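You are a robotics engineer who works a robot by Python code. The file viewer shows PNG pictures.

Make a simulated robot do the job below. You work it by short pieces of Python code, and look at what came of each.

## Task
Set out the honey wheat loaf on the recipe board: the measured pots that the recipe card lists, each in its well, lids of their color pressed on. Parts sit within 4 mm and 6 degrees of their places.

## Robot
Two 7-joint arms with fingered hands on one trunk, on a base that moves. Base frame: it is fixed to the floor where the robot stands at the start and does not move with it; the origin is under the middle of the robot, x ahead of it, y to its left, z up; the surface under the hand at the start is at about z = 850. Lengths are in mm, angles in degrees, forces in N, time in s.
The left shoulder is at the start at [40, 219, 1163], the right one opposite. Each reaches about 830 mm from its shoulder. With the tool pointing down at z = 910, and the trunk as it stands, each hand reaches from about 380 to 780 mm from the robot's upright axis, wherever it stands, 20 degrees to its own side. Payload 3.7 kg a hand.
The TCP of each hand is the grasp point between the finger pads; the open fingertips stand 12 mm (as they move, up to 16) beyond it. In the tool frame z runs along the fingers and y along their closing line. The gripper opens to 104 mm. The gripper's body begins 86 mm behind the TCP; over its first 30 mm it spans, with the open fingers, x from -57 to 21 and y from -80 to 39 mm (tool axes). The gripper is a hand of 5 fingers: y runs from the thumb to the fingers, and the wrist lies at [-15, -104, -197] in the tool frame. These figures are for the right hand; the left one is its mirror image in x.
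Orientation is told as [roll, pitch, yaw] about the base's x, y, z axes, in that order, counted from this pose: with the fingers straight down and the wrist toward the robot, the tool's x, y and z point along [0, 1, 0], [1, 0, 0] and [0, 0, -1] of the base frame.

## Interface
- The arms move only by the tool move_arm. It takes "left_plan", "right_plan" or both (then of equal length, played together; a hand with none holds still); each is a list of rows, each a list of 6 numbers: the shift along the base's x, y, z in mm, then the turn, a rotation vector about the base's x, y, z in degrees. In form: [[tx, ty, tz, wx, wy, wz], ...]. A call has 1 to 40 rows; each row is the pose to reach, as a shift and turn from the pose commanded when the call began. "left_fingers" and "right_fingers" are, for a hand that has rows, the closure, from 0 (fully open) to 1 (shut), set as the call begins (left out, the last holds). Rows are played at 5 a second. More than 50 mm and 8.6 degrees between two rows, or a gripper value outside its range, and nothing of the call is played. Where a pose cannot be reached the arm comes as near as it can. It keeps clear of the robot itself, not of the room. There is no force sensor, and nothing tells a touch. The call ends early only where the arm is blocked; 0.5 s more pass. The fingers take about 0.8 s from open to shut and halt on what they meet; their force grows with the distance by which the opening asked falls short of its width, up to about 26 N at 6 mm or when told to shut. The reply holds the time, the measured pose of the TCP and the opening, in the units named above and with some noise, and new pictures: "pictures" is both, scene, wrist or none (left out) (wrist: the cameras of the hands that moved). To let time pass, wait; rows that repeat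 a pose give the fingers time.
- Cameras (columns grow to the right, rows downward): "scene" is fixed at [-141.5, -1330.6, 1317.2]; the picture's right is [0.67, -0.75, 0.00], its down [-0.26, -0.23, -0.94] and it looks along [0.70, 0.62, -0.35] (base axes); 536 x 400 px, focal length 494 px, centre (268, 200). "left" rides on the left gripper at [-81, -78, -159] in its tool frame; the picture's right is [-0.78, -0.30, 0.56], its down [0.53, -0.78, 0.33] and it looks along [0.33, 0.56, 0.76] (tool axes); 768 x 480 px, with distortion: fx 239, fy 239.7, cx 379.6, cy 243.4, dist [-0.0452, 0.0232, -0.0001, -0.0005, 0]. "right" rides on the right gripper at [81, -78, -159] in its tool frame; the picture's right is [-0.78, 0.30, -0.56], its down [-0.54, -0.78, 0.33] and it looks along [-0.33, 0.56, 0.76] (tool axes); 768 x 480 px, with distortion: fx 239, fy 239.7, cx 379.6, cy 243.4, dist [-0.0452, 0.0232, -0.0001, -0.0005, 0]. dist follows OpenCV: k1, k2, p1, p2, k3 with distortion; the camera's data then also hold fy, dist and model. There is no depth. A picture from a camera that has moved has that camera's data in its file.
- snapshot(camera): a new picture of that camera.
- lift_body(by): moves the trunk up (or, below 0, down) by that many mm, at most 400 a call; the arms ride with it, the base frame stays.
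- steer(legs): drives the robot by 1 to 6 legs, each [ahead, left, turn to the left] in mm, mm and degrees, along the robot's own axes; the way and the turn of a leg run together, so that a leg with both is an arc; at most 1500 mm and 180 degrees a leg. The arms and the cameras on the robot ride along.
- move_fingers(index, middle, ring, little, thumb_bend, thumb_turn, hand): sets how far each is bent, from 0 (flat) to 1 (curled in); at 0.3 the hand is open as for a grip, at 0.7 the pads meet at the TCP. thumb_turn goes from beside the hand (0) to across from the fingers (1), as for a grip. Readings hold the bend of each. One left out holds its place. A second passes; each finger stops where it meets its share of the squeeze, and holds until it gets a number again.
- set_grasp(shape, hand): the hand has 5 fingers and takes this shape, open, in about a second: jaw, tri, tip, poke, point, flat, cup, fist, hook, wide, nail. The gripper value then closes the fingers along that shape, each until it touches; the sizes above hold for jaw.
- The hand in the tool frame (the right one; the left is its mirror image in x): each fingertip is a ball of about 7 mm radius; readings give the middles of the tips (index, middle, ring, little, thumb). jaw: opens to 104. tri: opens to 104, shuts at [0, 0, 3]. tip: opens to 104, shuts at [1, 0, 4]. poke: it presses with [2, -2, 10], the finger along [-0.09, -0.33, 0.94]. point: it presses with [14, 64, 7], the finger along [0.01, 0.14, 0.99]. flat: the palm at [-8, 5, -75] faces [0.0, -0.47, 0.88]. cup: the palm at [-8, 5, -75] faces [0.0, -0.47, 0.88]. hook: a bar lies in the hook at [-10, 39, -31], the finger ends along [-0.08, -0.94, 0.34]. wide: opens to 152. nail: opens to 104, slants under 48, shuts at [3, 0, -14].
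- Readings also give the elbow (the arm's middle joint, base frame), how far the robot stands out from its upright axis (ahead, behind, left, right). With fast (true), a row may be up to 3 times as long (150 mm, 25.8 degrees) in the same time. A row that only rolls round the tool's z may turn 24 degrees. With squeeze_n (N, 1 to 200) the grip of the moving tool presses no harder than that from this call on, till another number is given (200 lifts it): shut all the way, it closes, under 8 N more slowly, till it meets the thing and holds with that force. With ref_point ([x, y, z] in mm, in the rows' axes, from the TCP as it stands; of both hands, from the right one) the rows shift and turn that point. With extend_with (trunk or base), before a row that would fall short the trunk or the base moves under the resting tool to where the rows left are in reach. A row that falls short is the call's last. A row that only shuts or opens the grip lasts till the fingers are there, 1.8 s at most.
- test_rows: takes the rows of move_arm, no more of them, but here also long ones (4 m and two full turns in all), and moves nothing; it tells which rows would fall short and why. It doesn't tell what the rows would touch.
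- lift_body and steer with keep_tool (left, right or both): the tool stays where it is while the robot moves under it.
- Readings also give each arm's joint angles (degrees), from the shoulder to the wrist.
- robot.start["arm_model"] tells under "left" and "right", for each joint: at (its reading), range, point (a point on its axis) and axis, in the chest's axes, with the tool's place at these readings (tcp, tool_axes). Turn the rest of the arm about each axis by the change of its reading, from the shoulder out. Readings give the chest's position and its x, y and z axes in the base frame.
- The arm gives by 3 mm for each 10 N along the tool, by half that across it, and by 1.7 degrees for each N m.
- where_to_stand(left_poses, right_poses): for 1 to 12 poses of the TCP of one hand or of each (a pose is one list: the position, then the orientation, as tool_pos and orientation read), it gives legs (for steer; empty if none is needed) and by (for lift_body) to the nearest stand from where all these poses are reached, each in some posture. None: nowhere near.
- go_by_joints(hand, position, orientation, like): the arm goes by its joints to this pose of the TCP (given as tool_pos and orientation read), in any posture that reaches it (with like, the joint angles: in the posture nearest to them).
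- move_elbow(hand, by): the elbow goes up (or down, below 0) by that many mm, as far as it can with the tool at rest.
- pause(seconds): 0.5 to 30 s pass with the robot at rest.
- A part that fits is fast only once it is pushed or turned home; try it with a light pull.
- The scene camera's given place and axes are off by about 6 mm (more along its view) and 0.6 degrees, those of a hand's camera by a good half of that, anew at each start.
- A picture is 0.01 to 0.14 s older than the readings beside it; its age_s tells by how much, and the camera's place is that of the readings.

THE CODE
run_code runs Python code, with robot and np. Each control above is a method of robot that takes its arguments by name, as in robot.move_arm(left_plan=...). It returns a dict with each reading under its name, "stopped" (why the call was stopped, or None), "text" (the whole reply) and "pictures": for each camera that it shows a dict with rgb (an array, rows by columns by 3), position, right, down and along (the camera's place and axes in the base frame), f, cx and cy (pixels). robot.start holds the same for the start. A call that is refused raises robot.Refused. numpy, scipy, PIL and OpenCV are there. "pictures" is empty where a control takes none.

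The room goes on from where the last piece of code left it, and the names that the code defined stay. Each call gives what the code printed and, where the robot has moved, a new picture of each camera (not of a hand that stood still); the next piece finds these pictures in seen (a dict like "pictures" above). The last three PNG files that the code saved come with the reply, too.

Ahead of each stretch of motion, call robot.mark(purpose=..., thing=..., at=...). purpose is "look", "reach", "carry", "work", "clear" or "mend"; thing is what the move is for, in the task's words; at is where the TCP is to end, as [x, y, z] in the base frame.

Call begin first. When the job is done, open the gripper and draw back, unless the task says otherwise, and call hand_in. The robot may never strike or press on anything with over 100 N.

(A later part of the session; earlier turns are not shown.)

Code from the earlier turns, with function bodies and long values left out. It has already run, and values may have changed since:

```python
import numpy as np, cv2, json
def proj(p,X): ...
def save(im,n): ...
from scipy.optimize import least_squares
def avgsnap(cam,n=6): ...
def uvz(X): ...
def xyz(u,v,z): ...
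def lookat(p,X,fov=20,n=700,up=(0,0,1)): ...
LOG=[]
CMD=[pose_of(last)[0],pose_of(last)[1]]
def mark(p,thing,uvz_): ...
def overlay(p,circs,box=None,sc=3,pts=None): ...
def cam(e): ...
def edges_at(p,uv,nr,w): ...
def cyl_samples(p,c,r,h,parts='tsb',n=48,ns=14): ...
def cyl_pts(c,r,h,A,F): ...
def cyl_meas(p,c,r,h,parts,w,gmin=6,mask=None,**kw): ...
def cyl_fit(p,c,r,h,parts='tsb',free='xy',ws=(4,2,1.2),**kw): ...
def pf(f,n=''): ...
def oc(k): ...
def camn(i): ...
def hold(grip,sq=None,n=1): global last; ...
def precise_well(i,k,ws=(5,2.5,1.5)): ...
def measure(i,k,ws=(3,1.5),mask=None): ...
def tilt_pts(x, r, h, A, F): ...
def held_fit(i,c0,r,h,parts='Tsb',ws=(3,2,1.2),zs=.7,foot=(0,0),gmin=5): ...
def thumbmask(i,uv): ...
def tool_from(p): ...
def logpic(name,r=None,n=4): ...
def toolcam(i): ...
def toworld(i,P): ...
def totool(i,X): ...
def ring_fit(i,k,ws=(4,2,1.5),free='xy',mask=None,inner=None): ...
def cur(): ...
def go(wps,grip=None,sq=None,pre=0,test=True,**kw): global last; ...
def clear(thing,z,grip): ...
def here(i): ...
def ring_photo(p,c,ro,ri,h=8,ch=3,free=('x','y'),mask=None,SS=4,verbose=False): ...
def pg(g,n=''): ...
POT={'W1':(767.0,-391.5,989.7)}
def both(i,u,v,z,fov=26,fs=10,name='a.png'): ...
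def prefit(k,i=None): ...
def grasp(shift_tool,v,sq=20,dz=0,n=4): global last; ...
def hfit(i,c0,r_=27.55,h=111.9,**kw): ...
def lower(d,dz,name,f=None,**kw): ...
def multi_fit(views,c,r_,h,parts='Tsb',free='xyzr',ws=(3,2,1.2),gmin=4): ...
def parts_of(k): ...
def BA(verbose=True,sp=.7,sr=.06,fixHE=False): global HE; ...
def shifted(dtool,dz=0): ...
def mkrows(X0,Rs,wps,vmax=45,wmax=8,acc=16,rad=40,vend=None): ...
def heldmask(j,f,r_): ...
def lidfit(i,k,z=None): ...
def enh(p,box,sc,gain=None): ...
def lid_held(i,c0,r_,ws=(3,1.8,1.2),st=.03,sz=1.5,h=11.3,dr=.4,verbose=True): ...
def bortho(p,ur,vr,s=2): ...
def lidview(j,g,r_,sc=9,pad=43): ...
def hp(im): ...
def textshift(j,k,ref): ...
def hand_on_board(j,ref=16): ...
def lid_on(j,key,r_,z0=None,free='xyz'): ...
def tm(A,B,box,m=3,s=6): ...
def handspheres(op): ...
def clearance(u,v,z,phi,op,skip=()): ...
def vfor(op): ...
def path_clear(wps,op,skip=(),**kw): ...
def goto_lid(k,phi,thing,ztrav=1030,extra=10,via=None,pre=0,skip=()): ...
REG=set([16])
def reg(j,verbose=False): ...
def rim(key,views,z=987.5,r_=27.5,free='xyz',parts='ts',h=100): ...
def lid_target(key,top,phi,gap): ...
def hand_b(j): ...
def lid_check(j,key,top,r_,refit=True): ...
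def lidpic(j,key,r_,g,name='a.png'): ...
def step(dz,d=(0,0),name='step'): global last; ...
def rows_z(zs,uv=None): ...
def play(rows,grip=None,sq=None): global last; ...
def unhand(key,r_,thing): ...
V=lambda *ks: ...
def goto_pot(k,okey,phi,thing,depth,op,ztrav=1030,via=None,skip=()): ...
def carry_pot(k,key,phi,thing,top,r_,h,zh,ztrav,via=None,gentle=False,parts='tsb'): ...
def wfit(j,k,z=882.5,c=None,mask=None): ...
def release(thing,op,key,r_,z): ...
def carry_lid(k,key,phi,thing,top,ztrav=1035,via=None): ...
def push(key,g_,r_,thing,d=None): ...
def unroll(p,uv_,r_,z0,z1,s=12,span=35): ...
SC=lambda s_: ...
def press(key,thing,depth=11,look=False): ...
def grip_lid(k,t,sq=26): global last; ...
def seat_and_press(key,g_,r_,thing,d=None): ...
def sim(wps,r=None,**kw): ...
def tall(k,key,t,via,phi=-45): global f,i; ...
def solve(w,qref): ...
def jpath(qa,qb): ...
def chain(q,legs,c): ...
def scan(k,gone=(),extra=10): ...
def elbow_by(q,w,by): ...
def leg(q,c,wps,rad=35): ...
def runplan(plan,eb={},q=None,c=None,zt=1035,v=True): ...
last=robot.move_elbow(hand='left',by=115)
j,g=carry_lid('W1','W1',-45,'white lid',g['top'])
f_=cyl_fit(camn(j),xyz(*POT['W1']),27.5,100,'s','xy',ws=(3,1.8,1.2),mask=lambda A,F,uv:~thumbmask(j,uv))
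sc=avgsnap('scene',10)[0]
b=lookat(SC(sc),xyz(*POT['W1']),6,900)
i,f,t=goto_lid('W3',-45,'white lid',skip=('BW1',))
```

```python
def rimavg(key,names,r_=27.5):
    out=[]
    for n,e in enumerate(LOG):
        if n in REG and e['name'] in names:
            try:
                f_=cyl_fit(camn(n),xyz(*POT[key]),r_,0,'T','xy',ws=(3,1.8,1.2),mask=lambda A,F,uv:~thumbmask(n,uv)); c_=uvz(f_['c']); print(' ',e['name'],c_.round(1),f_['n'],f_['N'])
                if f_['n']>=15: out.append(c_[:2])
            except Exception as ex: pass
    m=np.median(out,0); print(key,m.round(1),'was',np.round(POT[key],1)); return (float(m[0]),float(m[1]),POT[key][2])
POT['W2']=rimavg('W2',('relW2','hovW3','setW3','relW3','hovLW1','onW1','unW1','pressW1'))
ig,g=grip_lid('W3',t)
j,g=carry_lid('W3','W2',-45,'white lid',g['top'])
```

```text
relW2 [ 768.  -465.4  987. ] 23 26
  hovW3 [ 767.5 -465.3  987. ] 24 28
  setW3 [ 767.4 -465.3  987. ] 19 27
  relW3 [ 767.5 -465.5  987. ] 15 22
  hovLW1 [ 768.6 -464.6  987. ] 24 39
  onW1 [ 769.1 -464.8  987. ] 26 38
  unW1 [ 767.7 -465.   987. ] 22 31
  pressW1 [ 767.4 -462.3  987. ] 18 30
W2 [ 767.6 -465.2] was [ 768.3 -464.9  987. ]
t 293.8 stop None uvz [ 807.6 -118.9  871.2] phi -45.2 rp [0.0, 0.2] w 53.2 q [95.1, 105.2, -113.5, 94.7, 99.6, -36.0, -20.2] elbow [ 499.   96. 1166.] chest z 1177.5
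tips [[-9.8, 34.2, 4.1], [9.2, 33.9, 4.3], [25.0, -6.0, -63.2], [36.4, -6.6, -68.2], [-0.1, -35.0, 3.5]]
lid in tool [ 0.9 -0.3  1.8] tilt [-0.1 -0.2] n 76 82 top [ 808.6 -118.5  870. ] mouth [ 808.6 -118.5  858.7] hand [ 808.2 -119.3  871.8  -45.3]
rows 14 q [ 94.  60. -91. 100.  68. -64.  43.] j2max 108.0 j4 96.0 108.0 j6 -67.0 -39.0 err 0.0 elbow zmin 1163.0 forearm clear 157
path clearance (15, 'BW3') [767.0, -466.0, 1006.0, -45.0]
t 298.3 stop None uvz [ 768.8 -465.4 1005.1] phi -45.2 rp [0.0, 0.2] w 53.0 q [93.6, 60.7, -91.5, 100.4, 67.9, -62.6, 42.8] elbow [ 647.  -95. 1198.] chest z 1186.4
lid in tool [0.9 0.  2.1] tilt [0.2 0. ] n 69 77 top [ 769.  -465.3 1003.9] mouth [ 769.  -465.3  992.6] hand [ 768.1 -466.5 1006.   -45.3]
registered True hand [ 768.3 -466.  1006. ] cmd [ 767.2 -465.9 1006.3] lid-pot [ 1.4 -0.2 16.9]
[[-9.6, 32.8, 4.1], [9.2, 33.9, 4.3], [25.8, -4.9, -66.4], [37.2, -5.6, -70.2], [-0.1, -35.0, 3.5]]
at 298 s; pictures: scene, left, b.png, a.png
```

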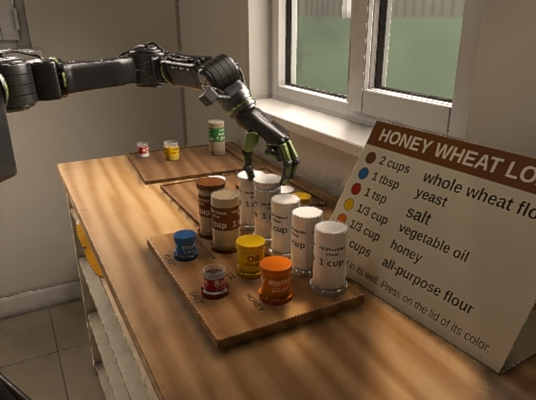

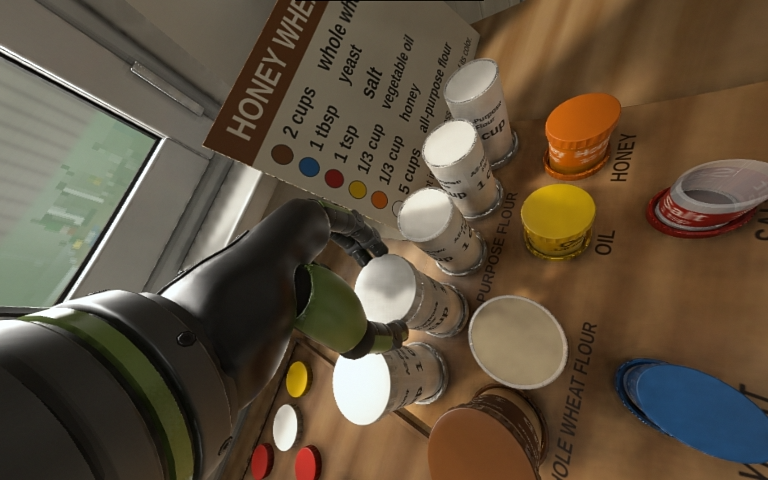

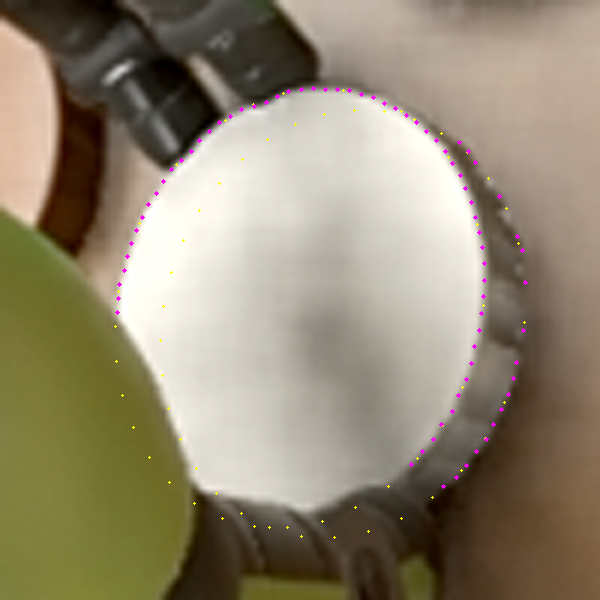

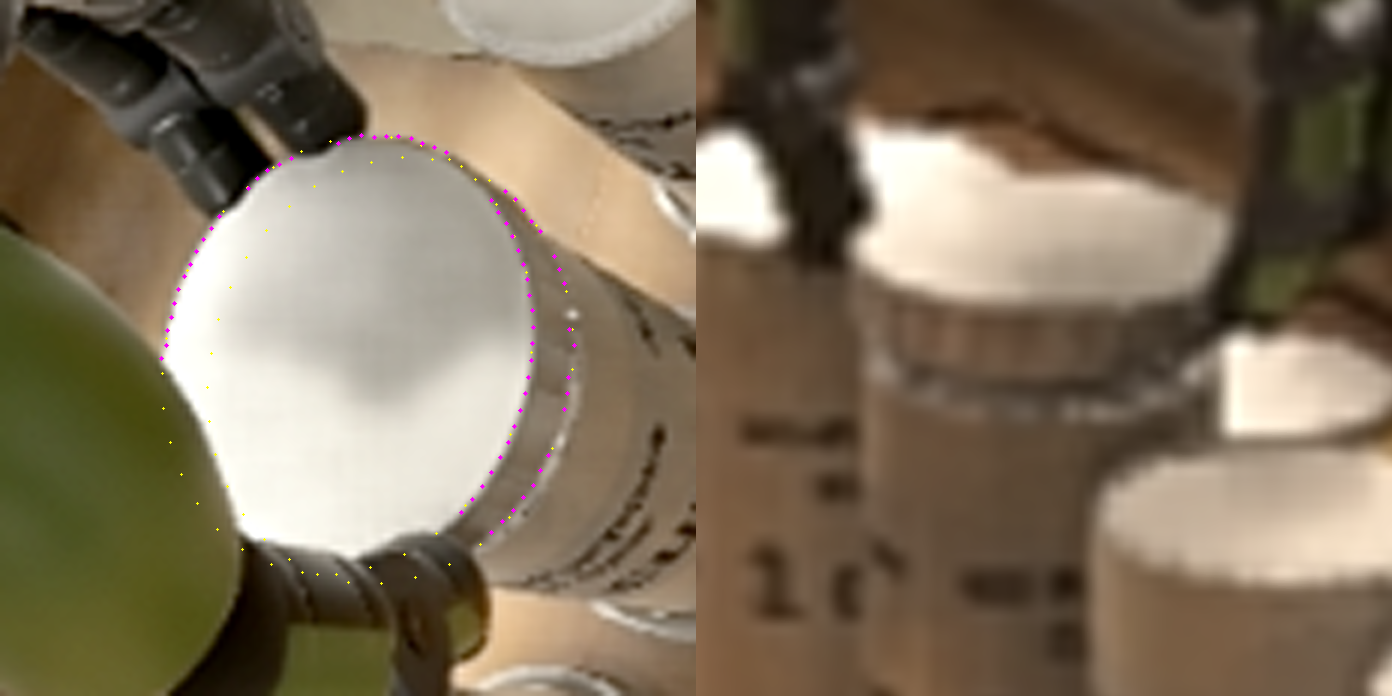

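```python
seat_and_press('W2',g,29.62,'white lid',d=np.array([-1.0,0.]))
```

```text
shift [-1.  0.] down 12.9
t 299.9 stop None uvz [ 767.  -466.3  992.2] phi -45.3 rp [0.0, 0.0] w 53.0 q [91.8, 60.9, -91.8, 100.8, 66.2, -61.0, 43.8] elbow [ 646.  -91. 1189.] chest z 1186.5
lid in tool [1.  0.3 2. ] tilt [-0.6  0.2] n 63 71 top [ 767.8 -464.7  990. ] mouth [ 767.8 -464.8  978.7] hand [ 767.8 -465.4  991.7  -45.2]
give 3.1 lid-pot [0.2 0.5 3. ]
t 301.8 stop None uvz [ 767.7 -464.2 1006.5] phi -45.2 rp [0.0, 0.3] w 68.2 q [93.1, 61.1, -90.8, 100.7, 67.9, -62.9, 42.5] elbow [ 648.  -92. 1195.] chest z 1186.4
W2 lid top free fit [ 768.2 -464.7  990.6] on pot axis [ 767.6 -464.7  991.5] n 83 87 shift [0. 0.]
t 304.7 stop None uvz [ 767.  -465.8 1002.6] phi -45.1 rp [-0.1, -0.4] w 8.9 q [92.2, 61.0, -90.7, 100.5, 66.9, -61.8, 42.9] elbow [ 647.  -90. 1192.] chest z 1187.6
pressed at [ 767.4 -464.4 1003.4] tips [-8.6, 11.0, 3.5] [0.9, -12.6, 3.1] force ~ 40 N; touch - rim 5.6
t 305.7 stop None uvz [ 768.6 -464.6 1016.6] phi -45.3 rp [0.1, 0.1] w 7.5 q [93.5, 60.8, -89.5, 100.3, 68.7, -64.3, 41.8] elbow [ 646.  -91. 1197.] chest z 1185.8
at 306 s; pictures: scene, left, a.png, b.png
```

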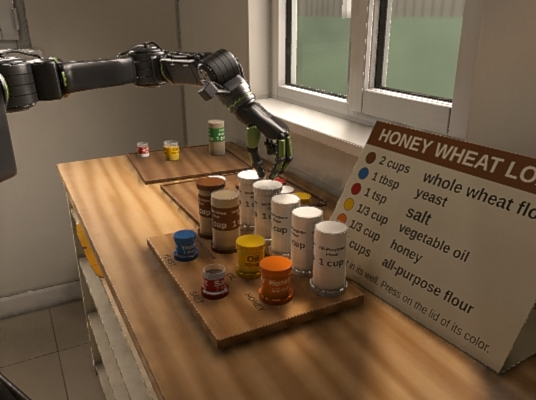

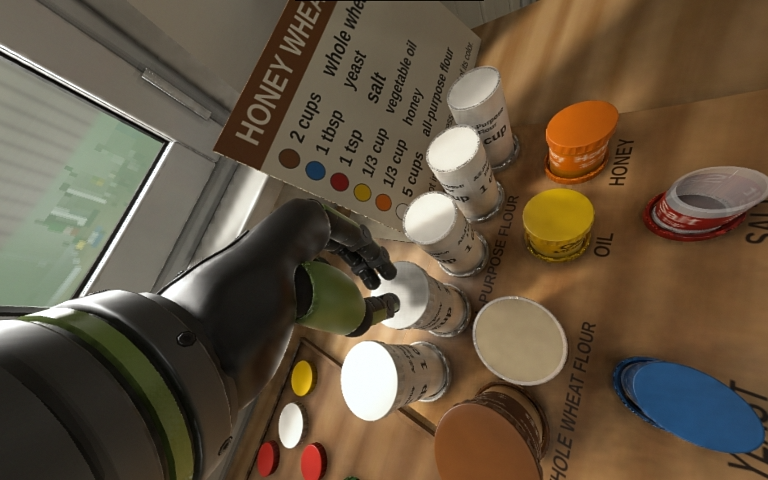

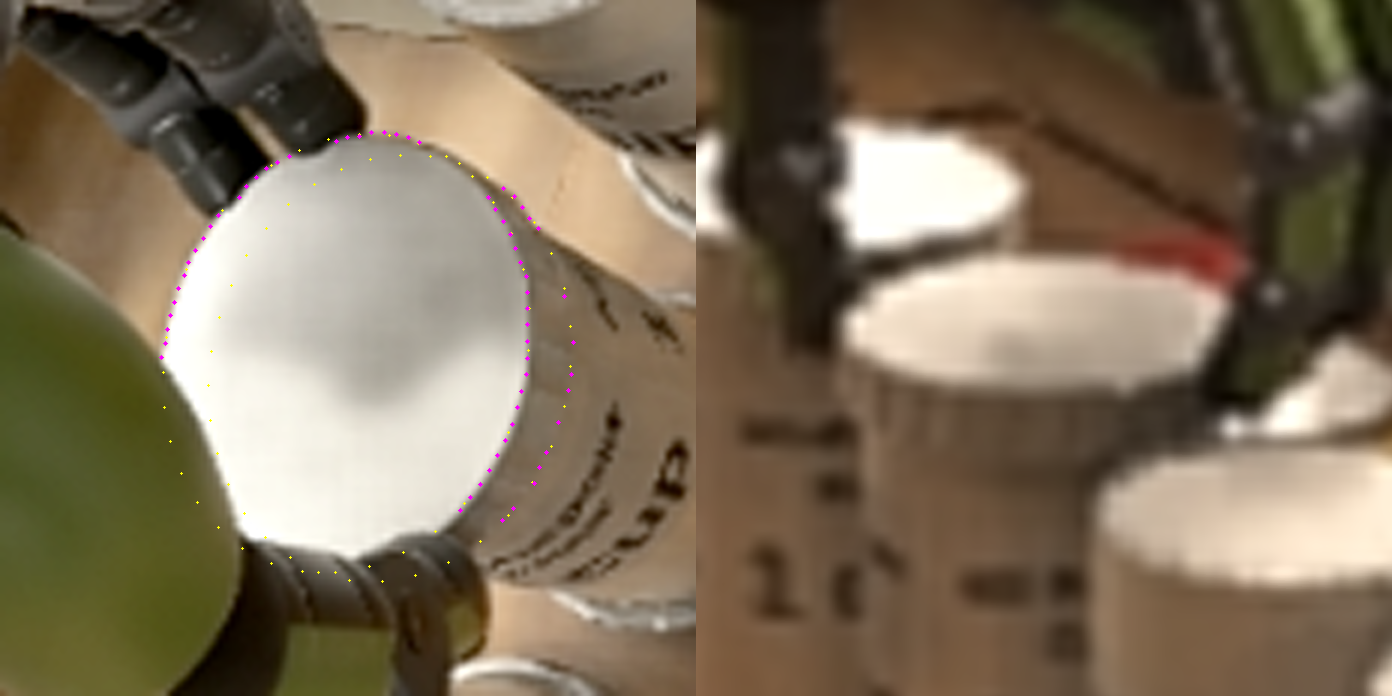

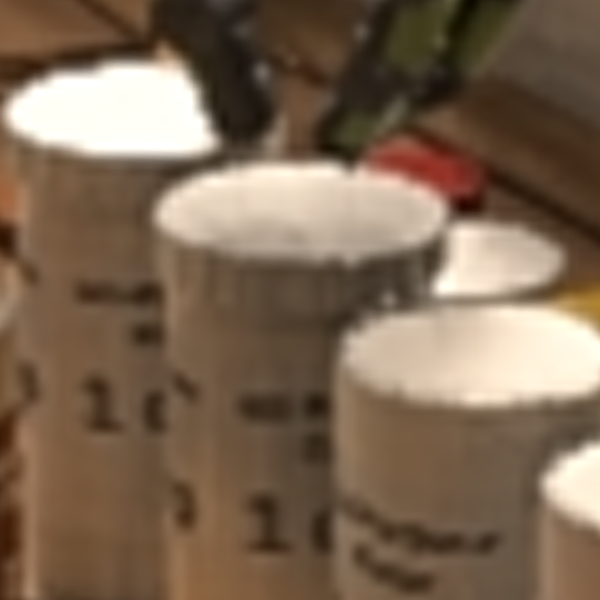

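```python
def multifit(c0,r_,idx,scene=None,tilt=False,ws=(3,1.8,1.2),fixr=True):
    cams=[(camn(n),n) for n in idx]+([(SC(scene),None)] if scene is not None else [])
    x=np.r_[xyz(*c0),r_,0,0]; A=np.linspace(0,2*np.pi,72,endpoint=False)
    def P(x,A): 
        d=x[3]*np.stack([np.cos(A),np.sin(A)],1); return x[:3]+np.c_[d,d@x[4:6]]
    for w in ws:
        M=[]
        for p,n in cams:
            uv=proj(p,P(x,A)); t=proj(p,P(x,A+.01))-uv; t/=np.linalg.norm(t,axis=1)[:,None]; nr=np.stack([t[:,1],-t[:,0]],1)
            m,g_,ok=edges_at(p,uv,nr,w if n is not None else min(w,1.5)); ok&=g_>4
            if n is not None: ok&=~thumbmask(n,uv)
            M.append((p,A[ok],m[ok],nr[ok]))
        f=lambda x:np.r_[np.concatenate([((proj(p,P(x,a))-m)*nr).sum(1) for p,a,m,nr in M]),(x[3]-r_)*(20 if fixr else .1),x[4:6]*(5 if tilt else 3000)]
        s=least_squares(f,x,loss='cauchy',f_scale=.5,x_scale=[1,1,1,1,.03,.03]); x=s.x
    return uvz(x[:3]).round(1),x[3].round(1),np.degrees(x[4:6]).round(1),(abs(s.fun)<.5).sum(),len(s.fun)
nm={e['name']:n for n,e in enumerate(LOG)}
jn=logpic('afterW2',n=6); reg(jn); sc=avgsnap('scene',10)[0]
idx=[nm[a] for a in ('hovLW1','onW1','unW1','pressW1','hovLW2','onW2','unW2','pressW2')]+[jn]
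print('Br1',multifit((*POT['Br1'][:2],991),29.62,idx)); print('Br2 rim',multifit(POT['Br2'],27.5,idx))
print('W1',multifit((*POT['W1'][:2],991),29.62,idx[4:]+[nm['unW1']])); print('W3 rim',multifit(POT['W3'],27.5,idx))
for key,z,r_ in (('Br1',991,29.62),('W1',991,29.62),('W2',991,29.62),('Br2',987,27.5),('W3',987,27.5),('W4',987,27.5),('W5',987,27.5)):
    f_=cyl_fit(SC(sc),xyz(*POT[key][:2],z),r_,0,'T','z',ws=(1.5,1.2,1.)); print(key,'scene z',f_['c'][2].round(1),f_['n'],f_['N'])
```

```text
Br1 (array([ 674.9, -388.1,  990.7]), np.float64(29.5), array([-0., -0.]), np.int64(317), 424)
Br2 rim (array([ 674. , -463.6,  987.3]), np.float64(27.2), array([-0., -0.]), np.int64(498), 637)
W1 (array([ 769.9, -388.8,  989.8]), np.float64(29.7), array([-0., -0.]), np.int64(305), 314)
W3 rim (array([ 766.2, -539.7,  987. ]), np.float64(26.1), array([-0.,  0.]), np.int64(336), 518)
Br1 scene z 990.6 36 38
W1 scene z 990.9 35 42
W2 scene z 991.7 46 48
Br2 scene z 986.3 32 42
W3 scene z 985.6 39 45
W4 scene z 985.7 47 48
W5 scene z 986.0 29 44
at 306 s; pictures: none, as the robot has not moved
```

```python
for n,e in enumerate(LOG):
    if 22<=n<=76 or n>95: 
        cm=e['cmd']
        try: cz=np.round(uvz(cm[0] if len(cm)==2 else cm)[2],1)
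        except Exception: cz=cm
        print(n,e['name'],'z',np.round(e['X'][2],1),'cmd',cz,'w',e['w'], 'hb',hand_b(n)[2].round(1) if n in REG else '')
```

```text
22 setBr2 z 970.2 cmd 970.0 w 47.1 hb 970.9
23 relBr2 z 970.0 cmd 970.0 w 78.0 hb 970.1
24 hovY z 985.1 cmd 985.0 w 77.9 hb 
25 preY z 888.8 cmd 888.0 w 57.8 hb 
26 gripY z 889.3 cmd 888.0 w 31.5 hb 
27 hovYw z 926.1 cmd 926.0 w 31.6 hb 926.8
28 setY z 903.9 cmd 904.0 w 31.8 hb 
29 relY z 903.7 cmd 904.0 w 61.1 hb 904.3
30 hovBL z 889.6 cmd 890.0 w 53.8 hb 
31 preBL z 871.2 cmd 868.5 w 53.8 hb 
32 gripBL z 869.6 cmd 868.5 w 41.4 hb 
33 hovLY z 942.2 cmd 942.0 w 34.1 hb 942.1
34 onLY z 922.3 cmd 922.5 w 35.6 hb 
35 pushLY z 918.3 cmd 912.5 w 36.2 hb 
36 pushLY2 z 912.9 cmd 906.5 w 35.5 hb 
37 afterPushY z 937.2 cmd 938.0 w 53.9 hb 938.1
38 pressY z 932.1 cmd 919.5 w 9.1 hb 
39 afterPressY z 936.9 cmd 938.0 w 8.3 hb 936.9
40 preB1 z 870.4 cmd 870.8 w 71.4 hb 
41 gripB1 z 870.7 cmd 870.8 w 50.2 hb 
42 liftB1 z 1030.7 cmd 1030.0 w 53.4 hb 
43 stand2 z 1029.6 cmd 1030.0 w 52.4 hb 1029.5
44 hovLBr1 z 1005.2 cmd 1004.2 w 52.9 hb 1004.6
45 step z 994.7 cmd 994.2 w 52.9 hb 995.8
46 step z 992.6 cmd 991.7 w 52.9 hb 992.9
47 step z 990.4 cmd 989.2 w 52.9 hb 990.8
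48 step z 988.7 cmd 986.7 w 52.9 hb 989.9
49 step z 989.5 cmd 984.2 w 52.4 hb 989.0
50 unBr1 z 1008.6 cmd 1006.5 w 67.8 hb 1008.2
51 pressBr1 z 1001.5 cmd 990.5 w 22.8 hb 999.1
52 afterBr1 z 1030.8 cmd 1030.0 w 26.8 hb 1030.4
53 prehoney z 902.8 cmd 903.0 w 69.1 hb 
54 gripHoney z 903.1 cmd 903.0 w 40.6 hb 
55 hovhoney z 938.4 cmd 937.0 w 41.0 hb 938.9
56 setHoney z 917.7 cmd 915.5 w 39.9 hb 919.1
57 relhoney z 916.9 cmd 915.5 w 64.7 hb 917.1
58 preO z 871.3 cmd 870.8 w 64.7 hb 
59 gripO z 870.7 cmd 870.8 w 43.0 hb 
60 hovLhoney z 950.7 cmd 950.5 w 45.4 hb 951.6
61 onhoney z 934.3 cmd 931.7 w 45.6 hb 935.4
62 unhoney z 952.1 cmd 951.9 w 63.9 hb 953.3
63 presshoney z 946.7 cmd 936.9 w 0.0 hb 946.7
64 preoil2 z 902.7 cmd 903.0 w 66.6 hb 
65 gripOil z 903.8 cmd 903.0 w 39.4 hb 
66 hovoil z 938.3 cmd 937.0 w 40.7 hb 938.2
67 setOil z 917.8 cmd 916.0 w 40.8 hb 918.8
68 reloil z 916.4 cmd 916.0 w 63.0 hb 917.5
69 preY1 z 871.8 cmd 870.8 w 62.3 hb 
70 gripY1 z 870.9 cmd 869.6 w 44.8 hb 
71 hovLoil z 952.2 cmd 950.6 w 45.4 hb 952.2
72 onoil z 934.9 cmd 931.0 w 46.0 hb 934.2
73 unoil z 951.4 cmd 951.9 w 61.3 hb 952.8
74 pressoil z 947.4 cmd 936.4 w 8.4 hb 947.6
75 preB z 953.5 cmd 954.0 w 77.2 hb 
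76 gripB z 956.2 cmd 954.0 w 47.8 hb 
96 preW1 z 870.2 cmd 870.8 w 70.0 hb 
97 gripW1 z 871.9 cmd 870.8 w 49.2 hb 
98 hovLW1 z 1006.8 cmd 1005.5 w 52.8 hb 1005.5
99 onW1 z 990.8 cmd 987.7 w 52.8 hb 991.0
100 unW1 z 1007.3 cmd 1006.5 w 68.9 hb 1006.5
101 pressW1 z 1003.0 cmd 991.0 w 9.8 hb 1003.0
102 preW3 z 871.5 cmd 870.8 w 68.0 hb 
103 gripW3 z 871.8 cmd 870.8 w 53.2 hb 
104 hovLW2 z 1006.0 cmd 1006.3 w 53.0 hb 1006.0
105 onW2 z 991.7 cmd 988.9 w 53.0 hb 992.0
106 unW2 z 1007.0 cmd 1006.5 w 68.2 hb 1006.1
107 pressW2 z 1003.6 cmd 991.0 w 8.9 hb 1003.4
108 afterW2 z 1017.0 cmd 1016.0 w 7.5 hb 1015.8
at 306 s; pictures: none, as the robot has not moved
```

```python
POT['W3']=rimavg('W3',('relW3','hovW4','setW4','relW4','hovLW2','onW2','unW2','pressW2','afterW2'))
i,f,t=goto_lid('W2',-15,'white lid',skip=('BW2',))
save(lookat(camn(i),f['c'],36,700)['rgb'],'a.png')
```

```text
relW3 [ 767.2 -540.6  987. ] 24 27
  hovW4 [ 766.  -541.8  987. ] 18 23
  setW4 [ 766.  -541.7  987. ] 18 27
  relW4 [ 766.1 -541.9  987. ] 13 20
  hovLW2 [ 765.5 -540.8  987. ] 31 39
  onW2 [ 766.1 -540.6  987. ] 25 33
  unW2 [ 766.1 -540.2  987. ] 17 31
  pressW2 [ 766. -541.  987.] 26 34
  afterW2 [ 765.7 -541.   987. ] 28 31
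W3 [ 766.  -540.9] was [ 766.6 -541.1  987. ]
rows 15 q [  93.  110. -114.   94.   73.  -34.   22.] j2max 114.0 j4 94.0 111.0 j6 -66.0 -34.0 err 0.0 elbow zmin 1173.0 forearm clear 176
path clearance (22, 'rim') [827.0, -37.0, 871.0, -15.0]
t 309.6 stop None uvz [826.1 -34.2 872. ] phi -14.9 rp [-0.1, 0.3] w 71.6 q [90.4, 110.1, -110.8, 94.2, 75.3, -34.1, 20.6] elbow [ 477.  111. 1173.] chest z 1179.8
lidW2 (array([826.7, -35.9, 870.2]), 'r', np.float64(29.62), 'h', 0, 'n', 40, 42, 'e', np.float64(0.19))
in tool [-1.5 -0.2  0.7] [827.3 -34.5 870.9 -14.8]
[[-9.2, 41.0, 4.4], [9.3, 42.1, 4.1], [25.3, -6.9, -54.6], [35.8, -6.6, -62.5], [0.0, -43.6, 2.9]]
at 310 s; pictures: scene, left, a.png
```

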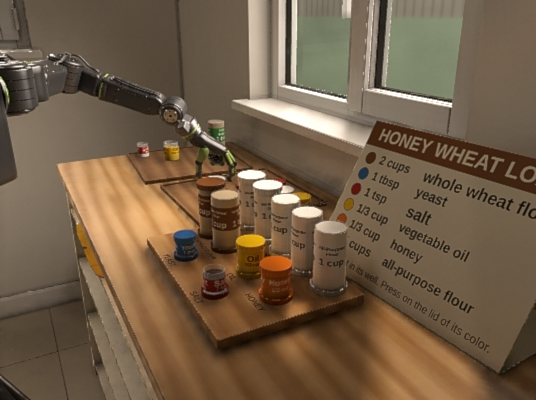

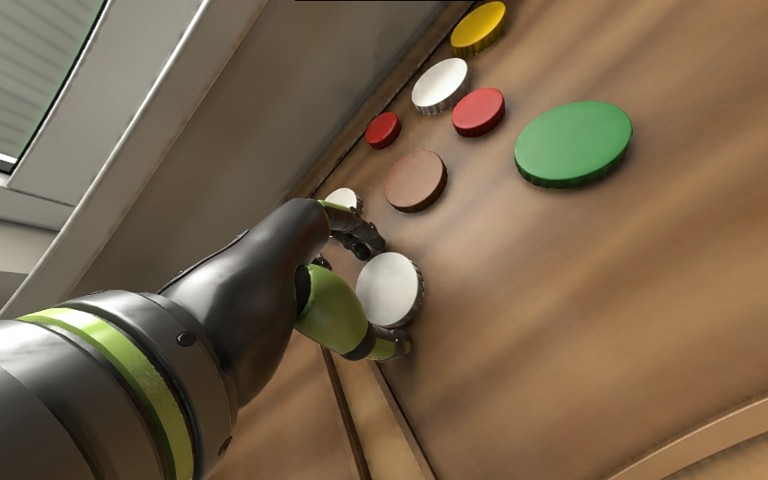

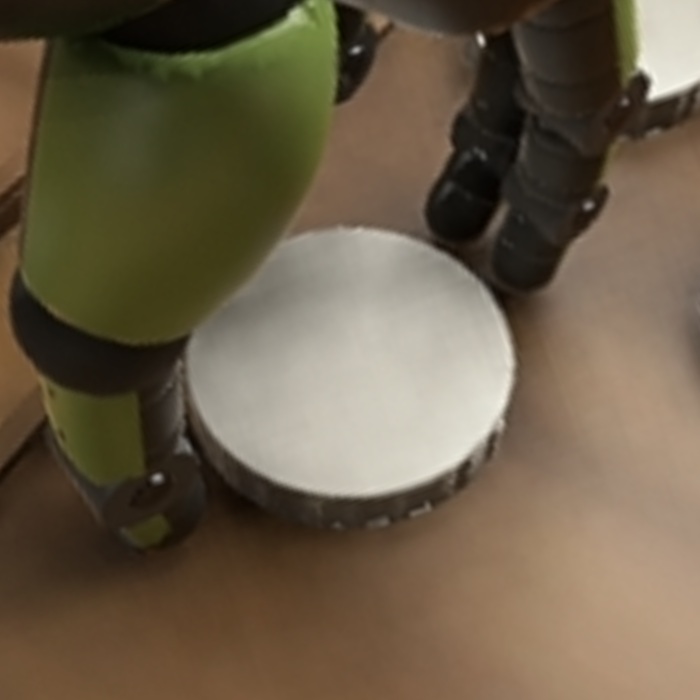

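```python
POT['W3']=(766.4,-541.0,987)
ig,g=grip_lid('W2',t)
j,g=carry_lid('W2','W3',-45,'white lid',g['top'])
```

```text
t 311.6 stop None uvz [827.3 -38.6 869.1] phi -14.9 rp [-0.1, 0.2] w 52.8 q [90.3, 109.8, -111.0, 94.6, 74.4, -33.9, 22.0] elbow [ 477.  110. 1172.] chest z 1179.8
tips [[-8.9, 33.3, 4.2], [8.8, 32.8, 3.8], [25.0, -4.6, -63.9], [37.1, -6.2, -70.5], [-0.2, -34.6, 3.4]]
lid in tool [-1.1  0.2  0.4] tilt [ 0.9 -1.3] n 74 77 top [827.1 -41.4 870.1] mouth [826.9 -41.1 858.8] hand [827.2 -40.3 870.5 -15. ]
rows 17 q [ 89.  47. -85.  89.  65. -67.  44.] j2max 113.0 j4 89.0 110.0 j6 -71.0 -37.0 err 0.0 elbow zmin 1172.0 forearm clear 147
path clearance (16, 'BW4') [767.0, -540.0, 1005.0, -45.0]
t 316.7 stop None uvz [ 766.9 -539.1 1005.6] phi -45.0 rp [-0.2, -0.2] w 52.7 q [84.8, 47.5, -79.0, 89.9, 62.2, -68.5, 42.6] elbow [ 656. -164. 1167.] chest z 1184.6
lid in tool [-0.4  0.5  0.8] tilt [-0.6 -0.6] n 76 83 top [ 768.3 -540.6 1005. ] mouth [ 768.1 -540.6  993.7] hand [ 767.9 -538.9 1005.1  -45. ]
registered True hand [ 768.3 -540.  1005.7] cmd [ 767.  -540.1 1004.9] lid-pot [ 1.9  0.4 18. ]
[[-8.9, 33.3, 4.2], [8.8, 32.8, 3.8], [25.2, -5.1, -65.2], [37.1, -6.2, -70.5], [-0.2, -34.6, 3.4]]
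at 317 s; pictures: scene, left, b.png, a.png
```

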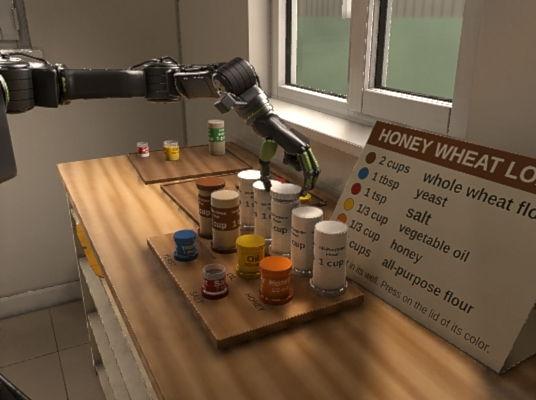

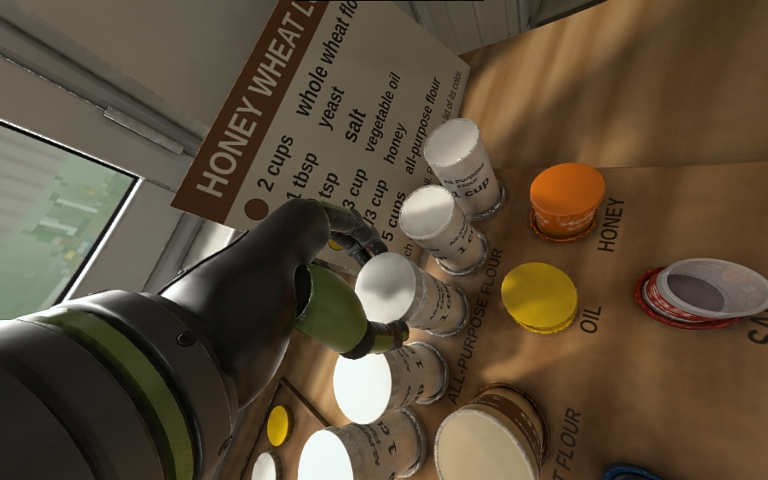

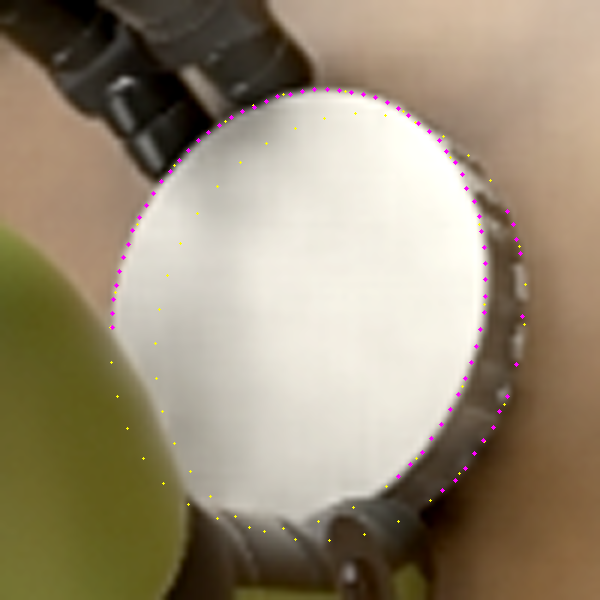

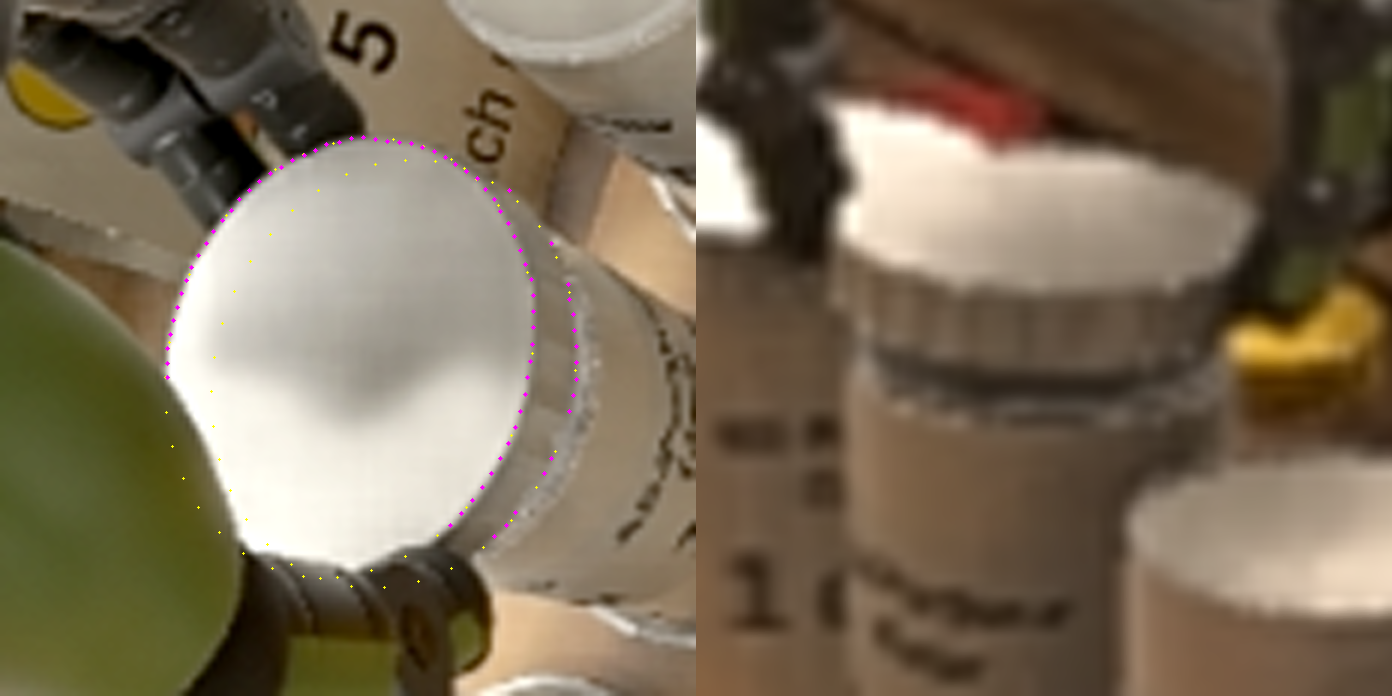

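```python
seat_and_press('W3',g,29.62,'white lid',d=np.array([-1.5,-.5]))
```

```text
shift [-1.5 -0.5] down 14.0
t 318.6 stop None uvz [ 767.3 -541.4  992.2] phi -44.9 rp [0.0, -0.6] w 52.9 q [83.2, 47.3, -79.3, 90.0, 60.3, -67.1, 43.7] elbow [ 653. -166. 1161.] chest z 1184.2
lid in tool [-1.2 -0.6 -3.1] tilt [-1.2  3. ] n 74 79 top [ 765.7 -541.4  995.6] mouth [ 766.  -542.1  984.3] hand [ 766.3 -541.7  992.8  -45.1]
give 6.1 lid-pot [-0.7 -0.4  8.6]
Traceback (most recent call last):
  File "code118", line 1, in <module>
    seat_and_press('W3',g,29.62,'white lid',d=np.array([-1.5,-.5]))
    ~~~~~~~~~~~~~~^^^^^^^^^^^^^^^^^^^^^^^^^^^^^^^^^^^^^^^^^^^^^^^^^
  File "code79", line 4, in seat_and_press
    assert 1<h<6 and np.linalg.norm(g2['tw'][:2]-POT[key][:2])<3, 'not seated'
           ^^^^^^^^^^^^^^^^^^^^^^^^^^^^^^^^^^^^^^^^^^^^^^^^^^^^^
AssertionError: not seated
at 319 s; pictures: scene, left, a.png
```

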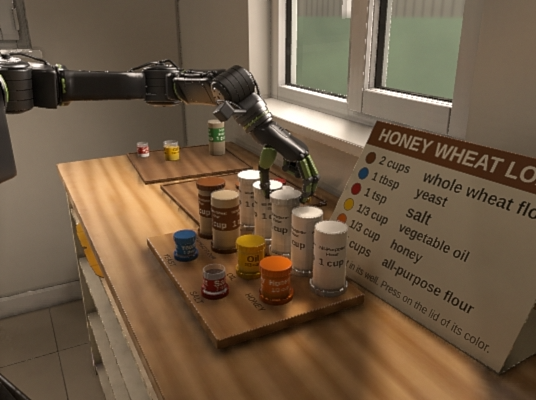

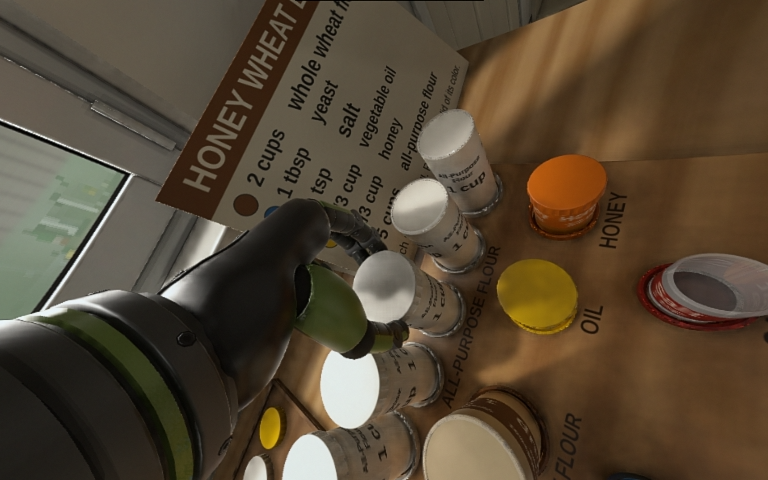

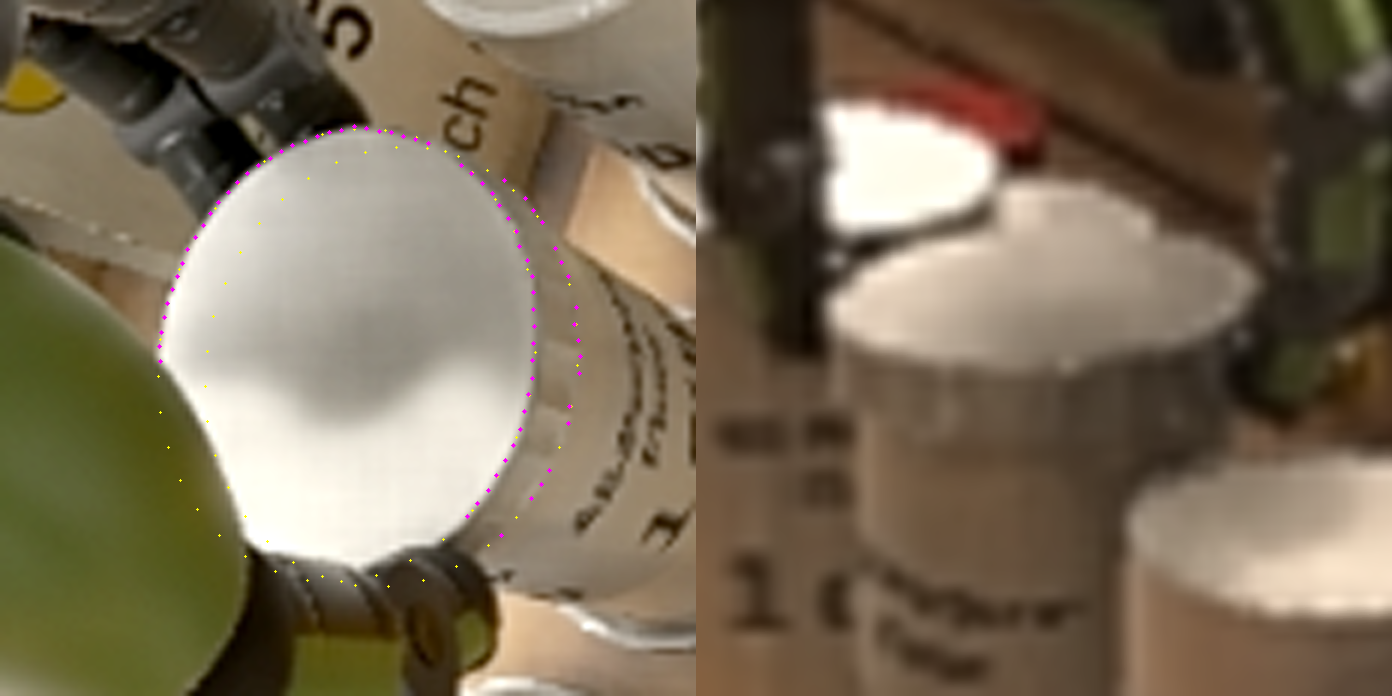

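```python
c=cur(); print(c); mark('mend','white lid',(766.5,-542,990))
dd=2.0*np.array([.5,-.87])
play(rows_z([c[2]+4,c[2]+7.5],c[:2])+rows_z([c[2]+7.8],c[:2]+dd))
j=logpic('easeW3',n=6); reg(j); g=lid_held(j,[-1.2,-.6,-3.1],29.62,st=.05,sz=1.); print(hand_b(j).round(1),uvz(CMD[0]).round(1),last['left_fingertips']); lidpic(j,'W3',29.62,g)
f_=cyl_fit(camn(j),xyz(*POT['W3']),27.5,100,'s','xy',ws=(3,1.8,1.2),mask=lambda A,F,uv:~thumbmask(j,uv)); print('side',uvz(f_['c']).round(1),f_['n'],f_['N'])
```

```text
[ 765.49332798 -540.58087444  986.45766547  -45.        ]
t 319.6 stop None uvz [ 766.9 -541.7  994.7] phi -45.0 rp [0.2, 0.1] w 52.7 q [83.6, 46.9, -79.1, 89.5, 61.1, -68.0, 43.0] elbow [ 654. -168. 1163.] chest z 1184.6
lid in tool [-0.6  0.1 -1.7] tilt [-2.7  2. ] n 74 81 top [ 766.8 -541.7  995.9] mouth [ 766.7 -542.3  984.6] hand [ 766.  -542.   994.8  -45.1]
[ 767.1 -541.2  994.2] [ 766.5 -542.3  994.3] [[-8.9, 33.3, 4.2], [8.8, 32.8, 3.8], [25.2, -5.1, -65.2], [37.1, -6.2, -70.5], [-0.2, -34.6, 3.4]]
side [ 766.2 -541.8  987. ] 12 14
at 320 s; pictures: scene, a.png
```

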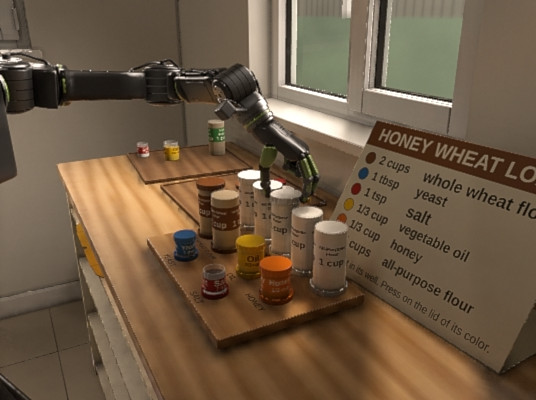

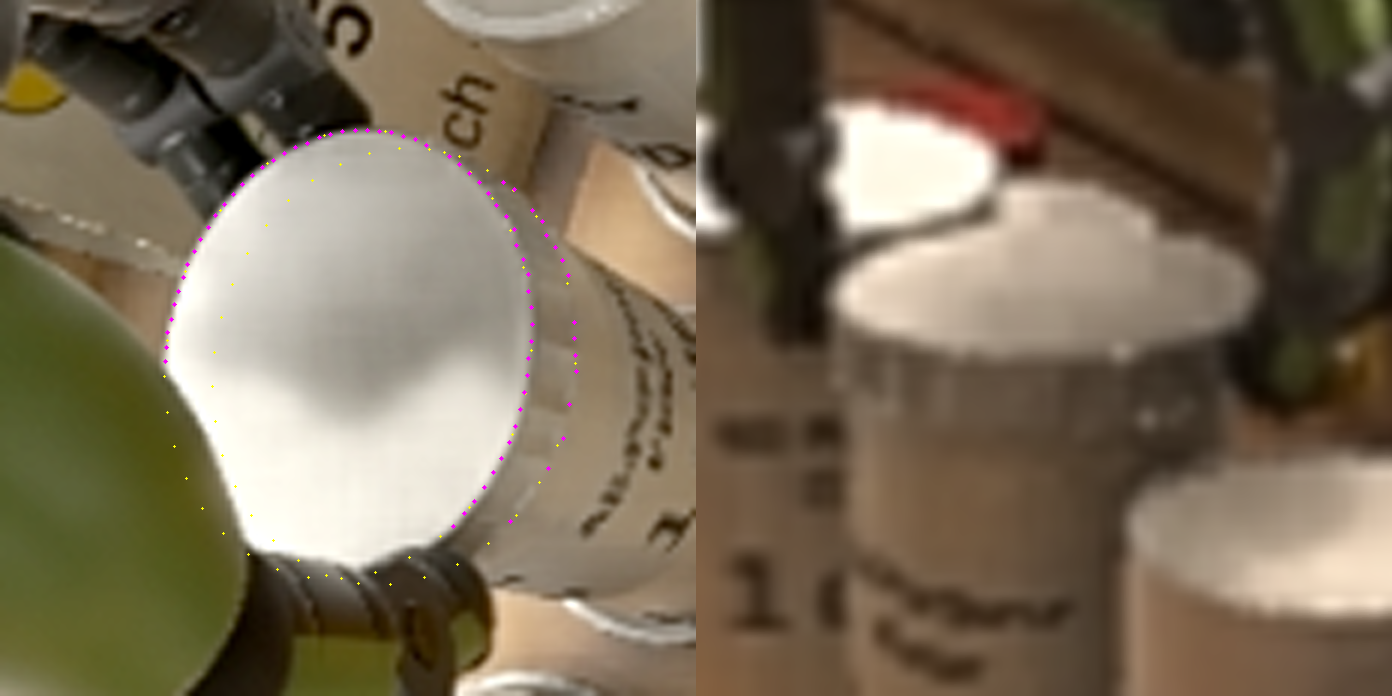

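```python
c=cur(); mark('work','white lid',(766.5,-542,989))
play(rows_z(c[2]-np.array([1.5,3,5,6.5,8]),c[:2]))
j=logpic('onW3b',n=6); reg(j); g=lid_held(j,g['top'],29.62,st=.05,sz=1.); print(hand_b(j).round(1),uvz(CMD[0]).round(1),last['left_fingertips']); lidpic(j,'W3',29.62,g)
```

```text
t 320.9 stop None uvz [ 766.8 -540.3  987.3] phi -45.0 rp [0.1, 0.2] w 52.4 q [82.9, 46.9, -79.2, 89.3, 60.6, -67.4, 43.1] elbow [ 655. -168. 1162.] chest z 1184.6
lid in tool [-1.   0.1 -1.7] tilt [-0.6  1. ] n 70 77 top [ 766.7 -542.2  990.5] mouth [ 766.8 -542.4  979.2] hand [ 766.5 -542.   987.6  -45.1]
[ 767.4 -541.4  988.7] [ 766.5 -542.3  986.3] [[-8.9, 33.3, 4.2], [8.8, 32.8, 3.8], [25.2, -5.1, -65.2], [37.1, -6.2, -70.5], [-0.2, -34.6, 3.4]]
at 321 s; pictures: scene, left, a.png
```

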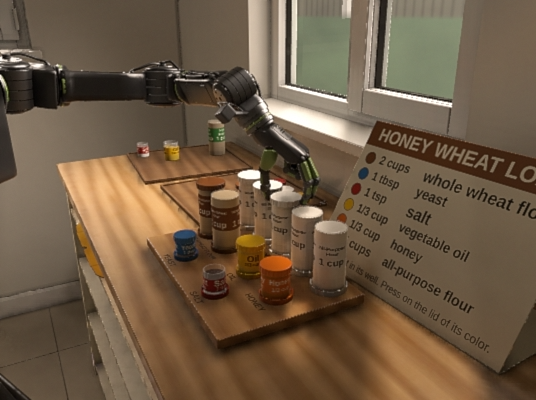

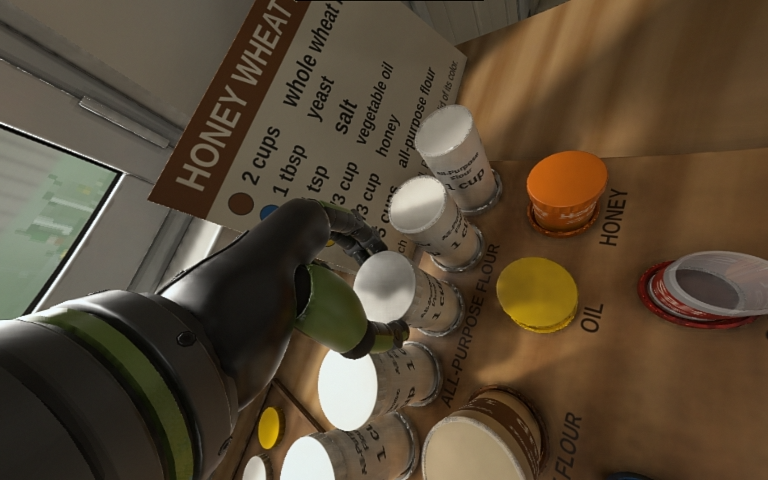

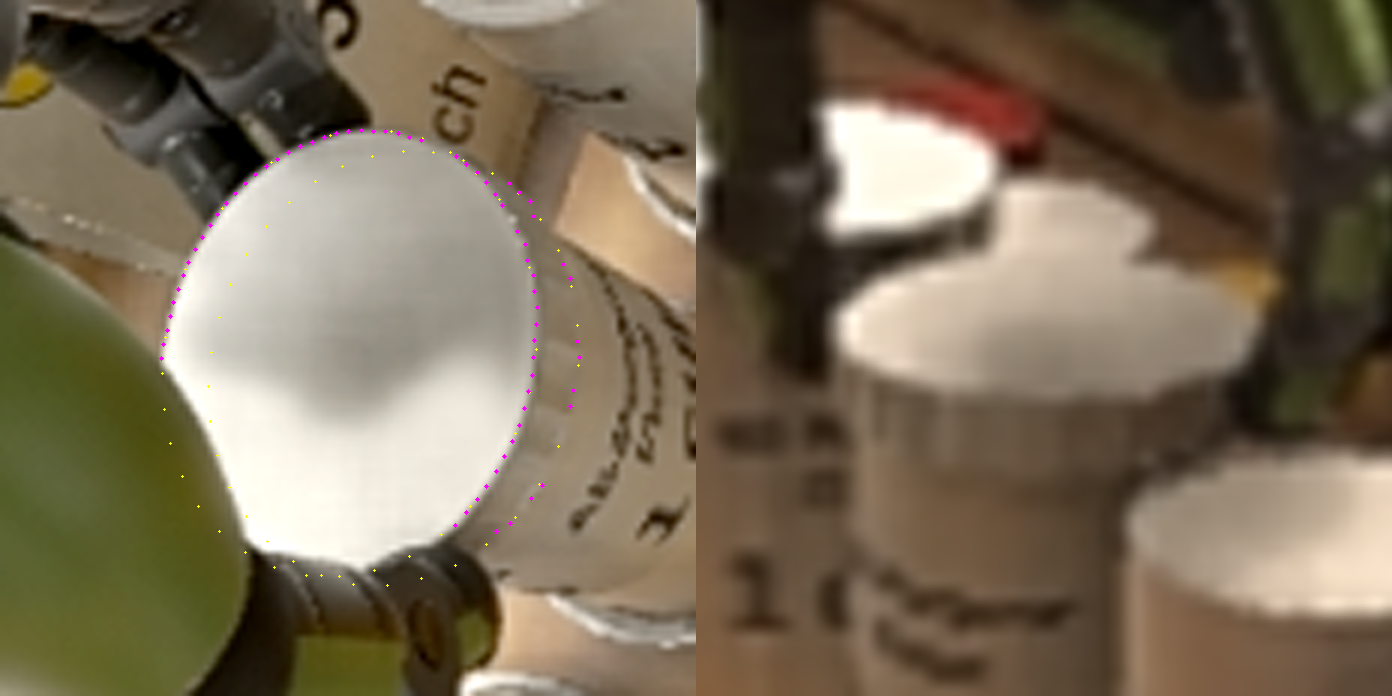

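```python
POT['W3']=(766.5,-541.8,987)
j,f,on=unhand('W3',29.62,'white lid'); assert 1.5<on[2]-987<6.5
press('W3','white lid'); s_=avgsnap('scene',6)[0]; save(lookat(SC(s_),xyz(*POT['W3'])-[0,0,15],7,600)['rgb'],'b.png')
POT['Br2']=rimavg('Br2',('relBr2','hovLBr1','unBr1','afterBr1','hovLW1','onW1','unW1','hovLW2','onW2','unW2','afterW2'))
```

```text
t 322.1 stop None uvz [ 766.5 -540.6 1006.4] phi -45.0 rp [0.1, 0.1] w 68.8 q [84.5, 46.9, -78.1, 89.5, 61.9, -69.5, 42.3] elbow [ 657. -169. 1167.] chest z 1184.6
W3 lid top free fit [ 766.9 -542.1  990.1] on pot axis [ 766.5 -542.1  990.7] n 90 90 shift [-0.  0.]
t 325.0 stop None uvz [ 765.1 -542.1 1003.5] phi -45.1 rp [-0.2, -0.3] w 9.4 q [83.6, 46.8, -77.9, 89.1, 61.4, -68.5, 42.3] elbow [ 656. -170. 1164.] chest z 1184.7
pressed at [ 766.2 -541.  1003.4] tips [-7.7, 11.4, 3.9] [1.3, -11.3, 2.6] force ~ 41 N; touch - rim 5.6
t 326.0 stop None uvz [ 765.5 -540.4 1015.7] phi -45.1 rp [0.1, 0.1] w 8.0 q [85.0, 46.8, -77.1, 89.4, 62.4, -70.7, 41.8] elbow [ 652. -168. 1168.] chest z 1184.2
  relBr2 [ 674.9 -463.2  987. ] 25 29
  hovLBr1 [ 673.8 -463.6  987. ] 27 43
  unBr1 [ 673.8 -464.   987. ] 40 46
  afterBr1 [ 674.2 -463.7  987. ] 36 46
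  hovLW1 [ 673.9 -463.6  987. ] 40 43
  onW1 [ 673.7 -463.7  987. ] 38 43
  unW1 [ 674.1 -463.9  987. ] 39 41
  hovLW2 [ 674.1 -463.9  987. ] 28 44
  onW2 [ 674.  -463.8  987. ] 25 40
  unW2 [ 674.  -463.9  987. ] 33 43
  afterW2 [ 674.2 -464.   987. ] 36 44
Br2 [ 674.  -463.8] was [ 674.2 -464.6  987. ]
at 326 s; pictures: scene, left, b.png
```

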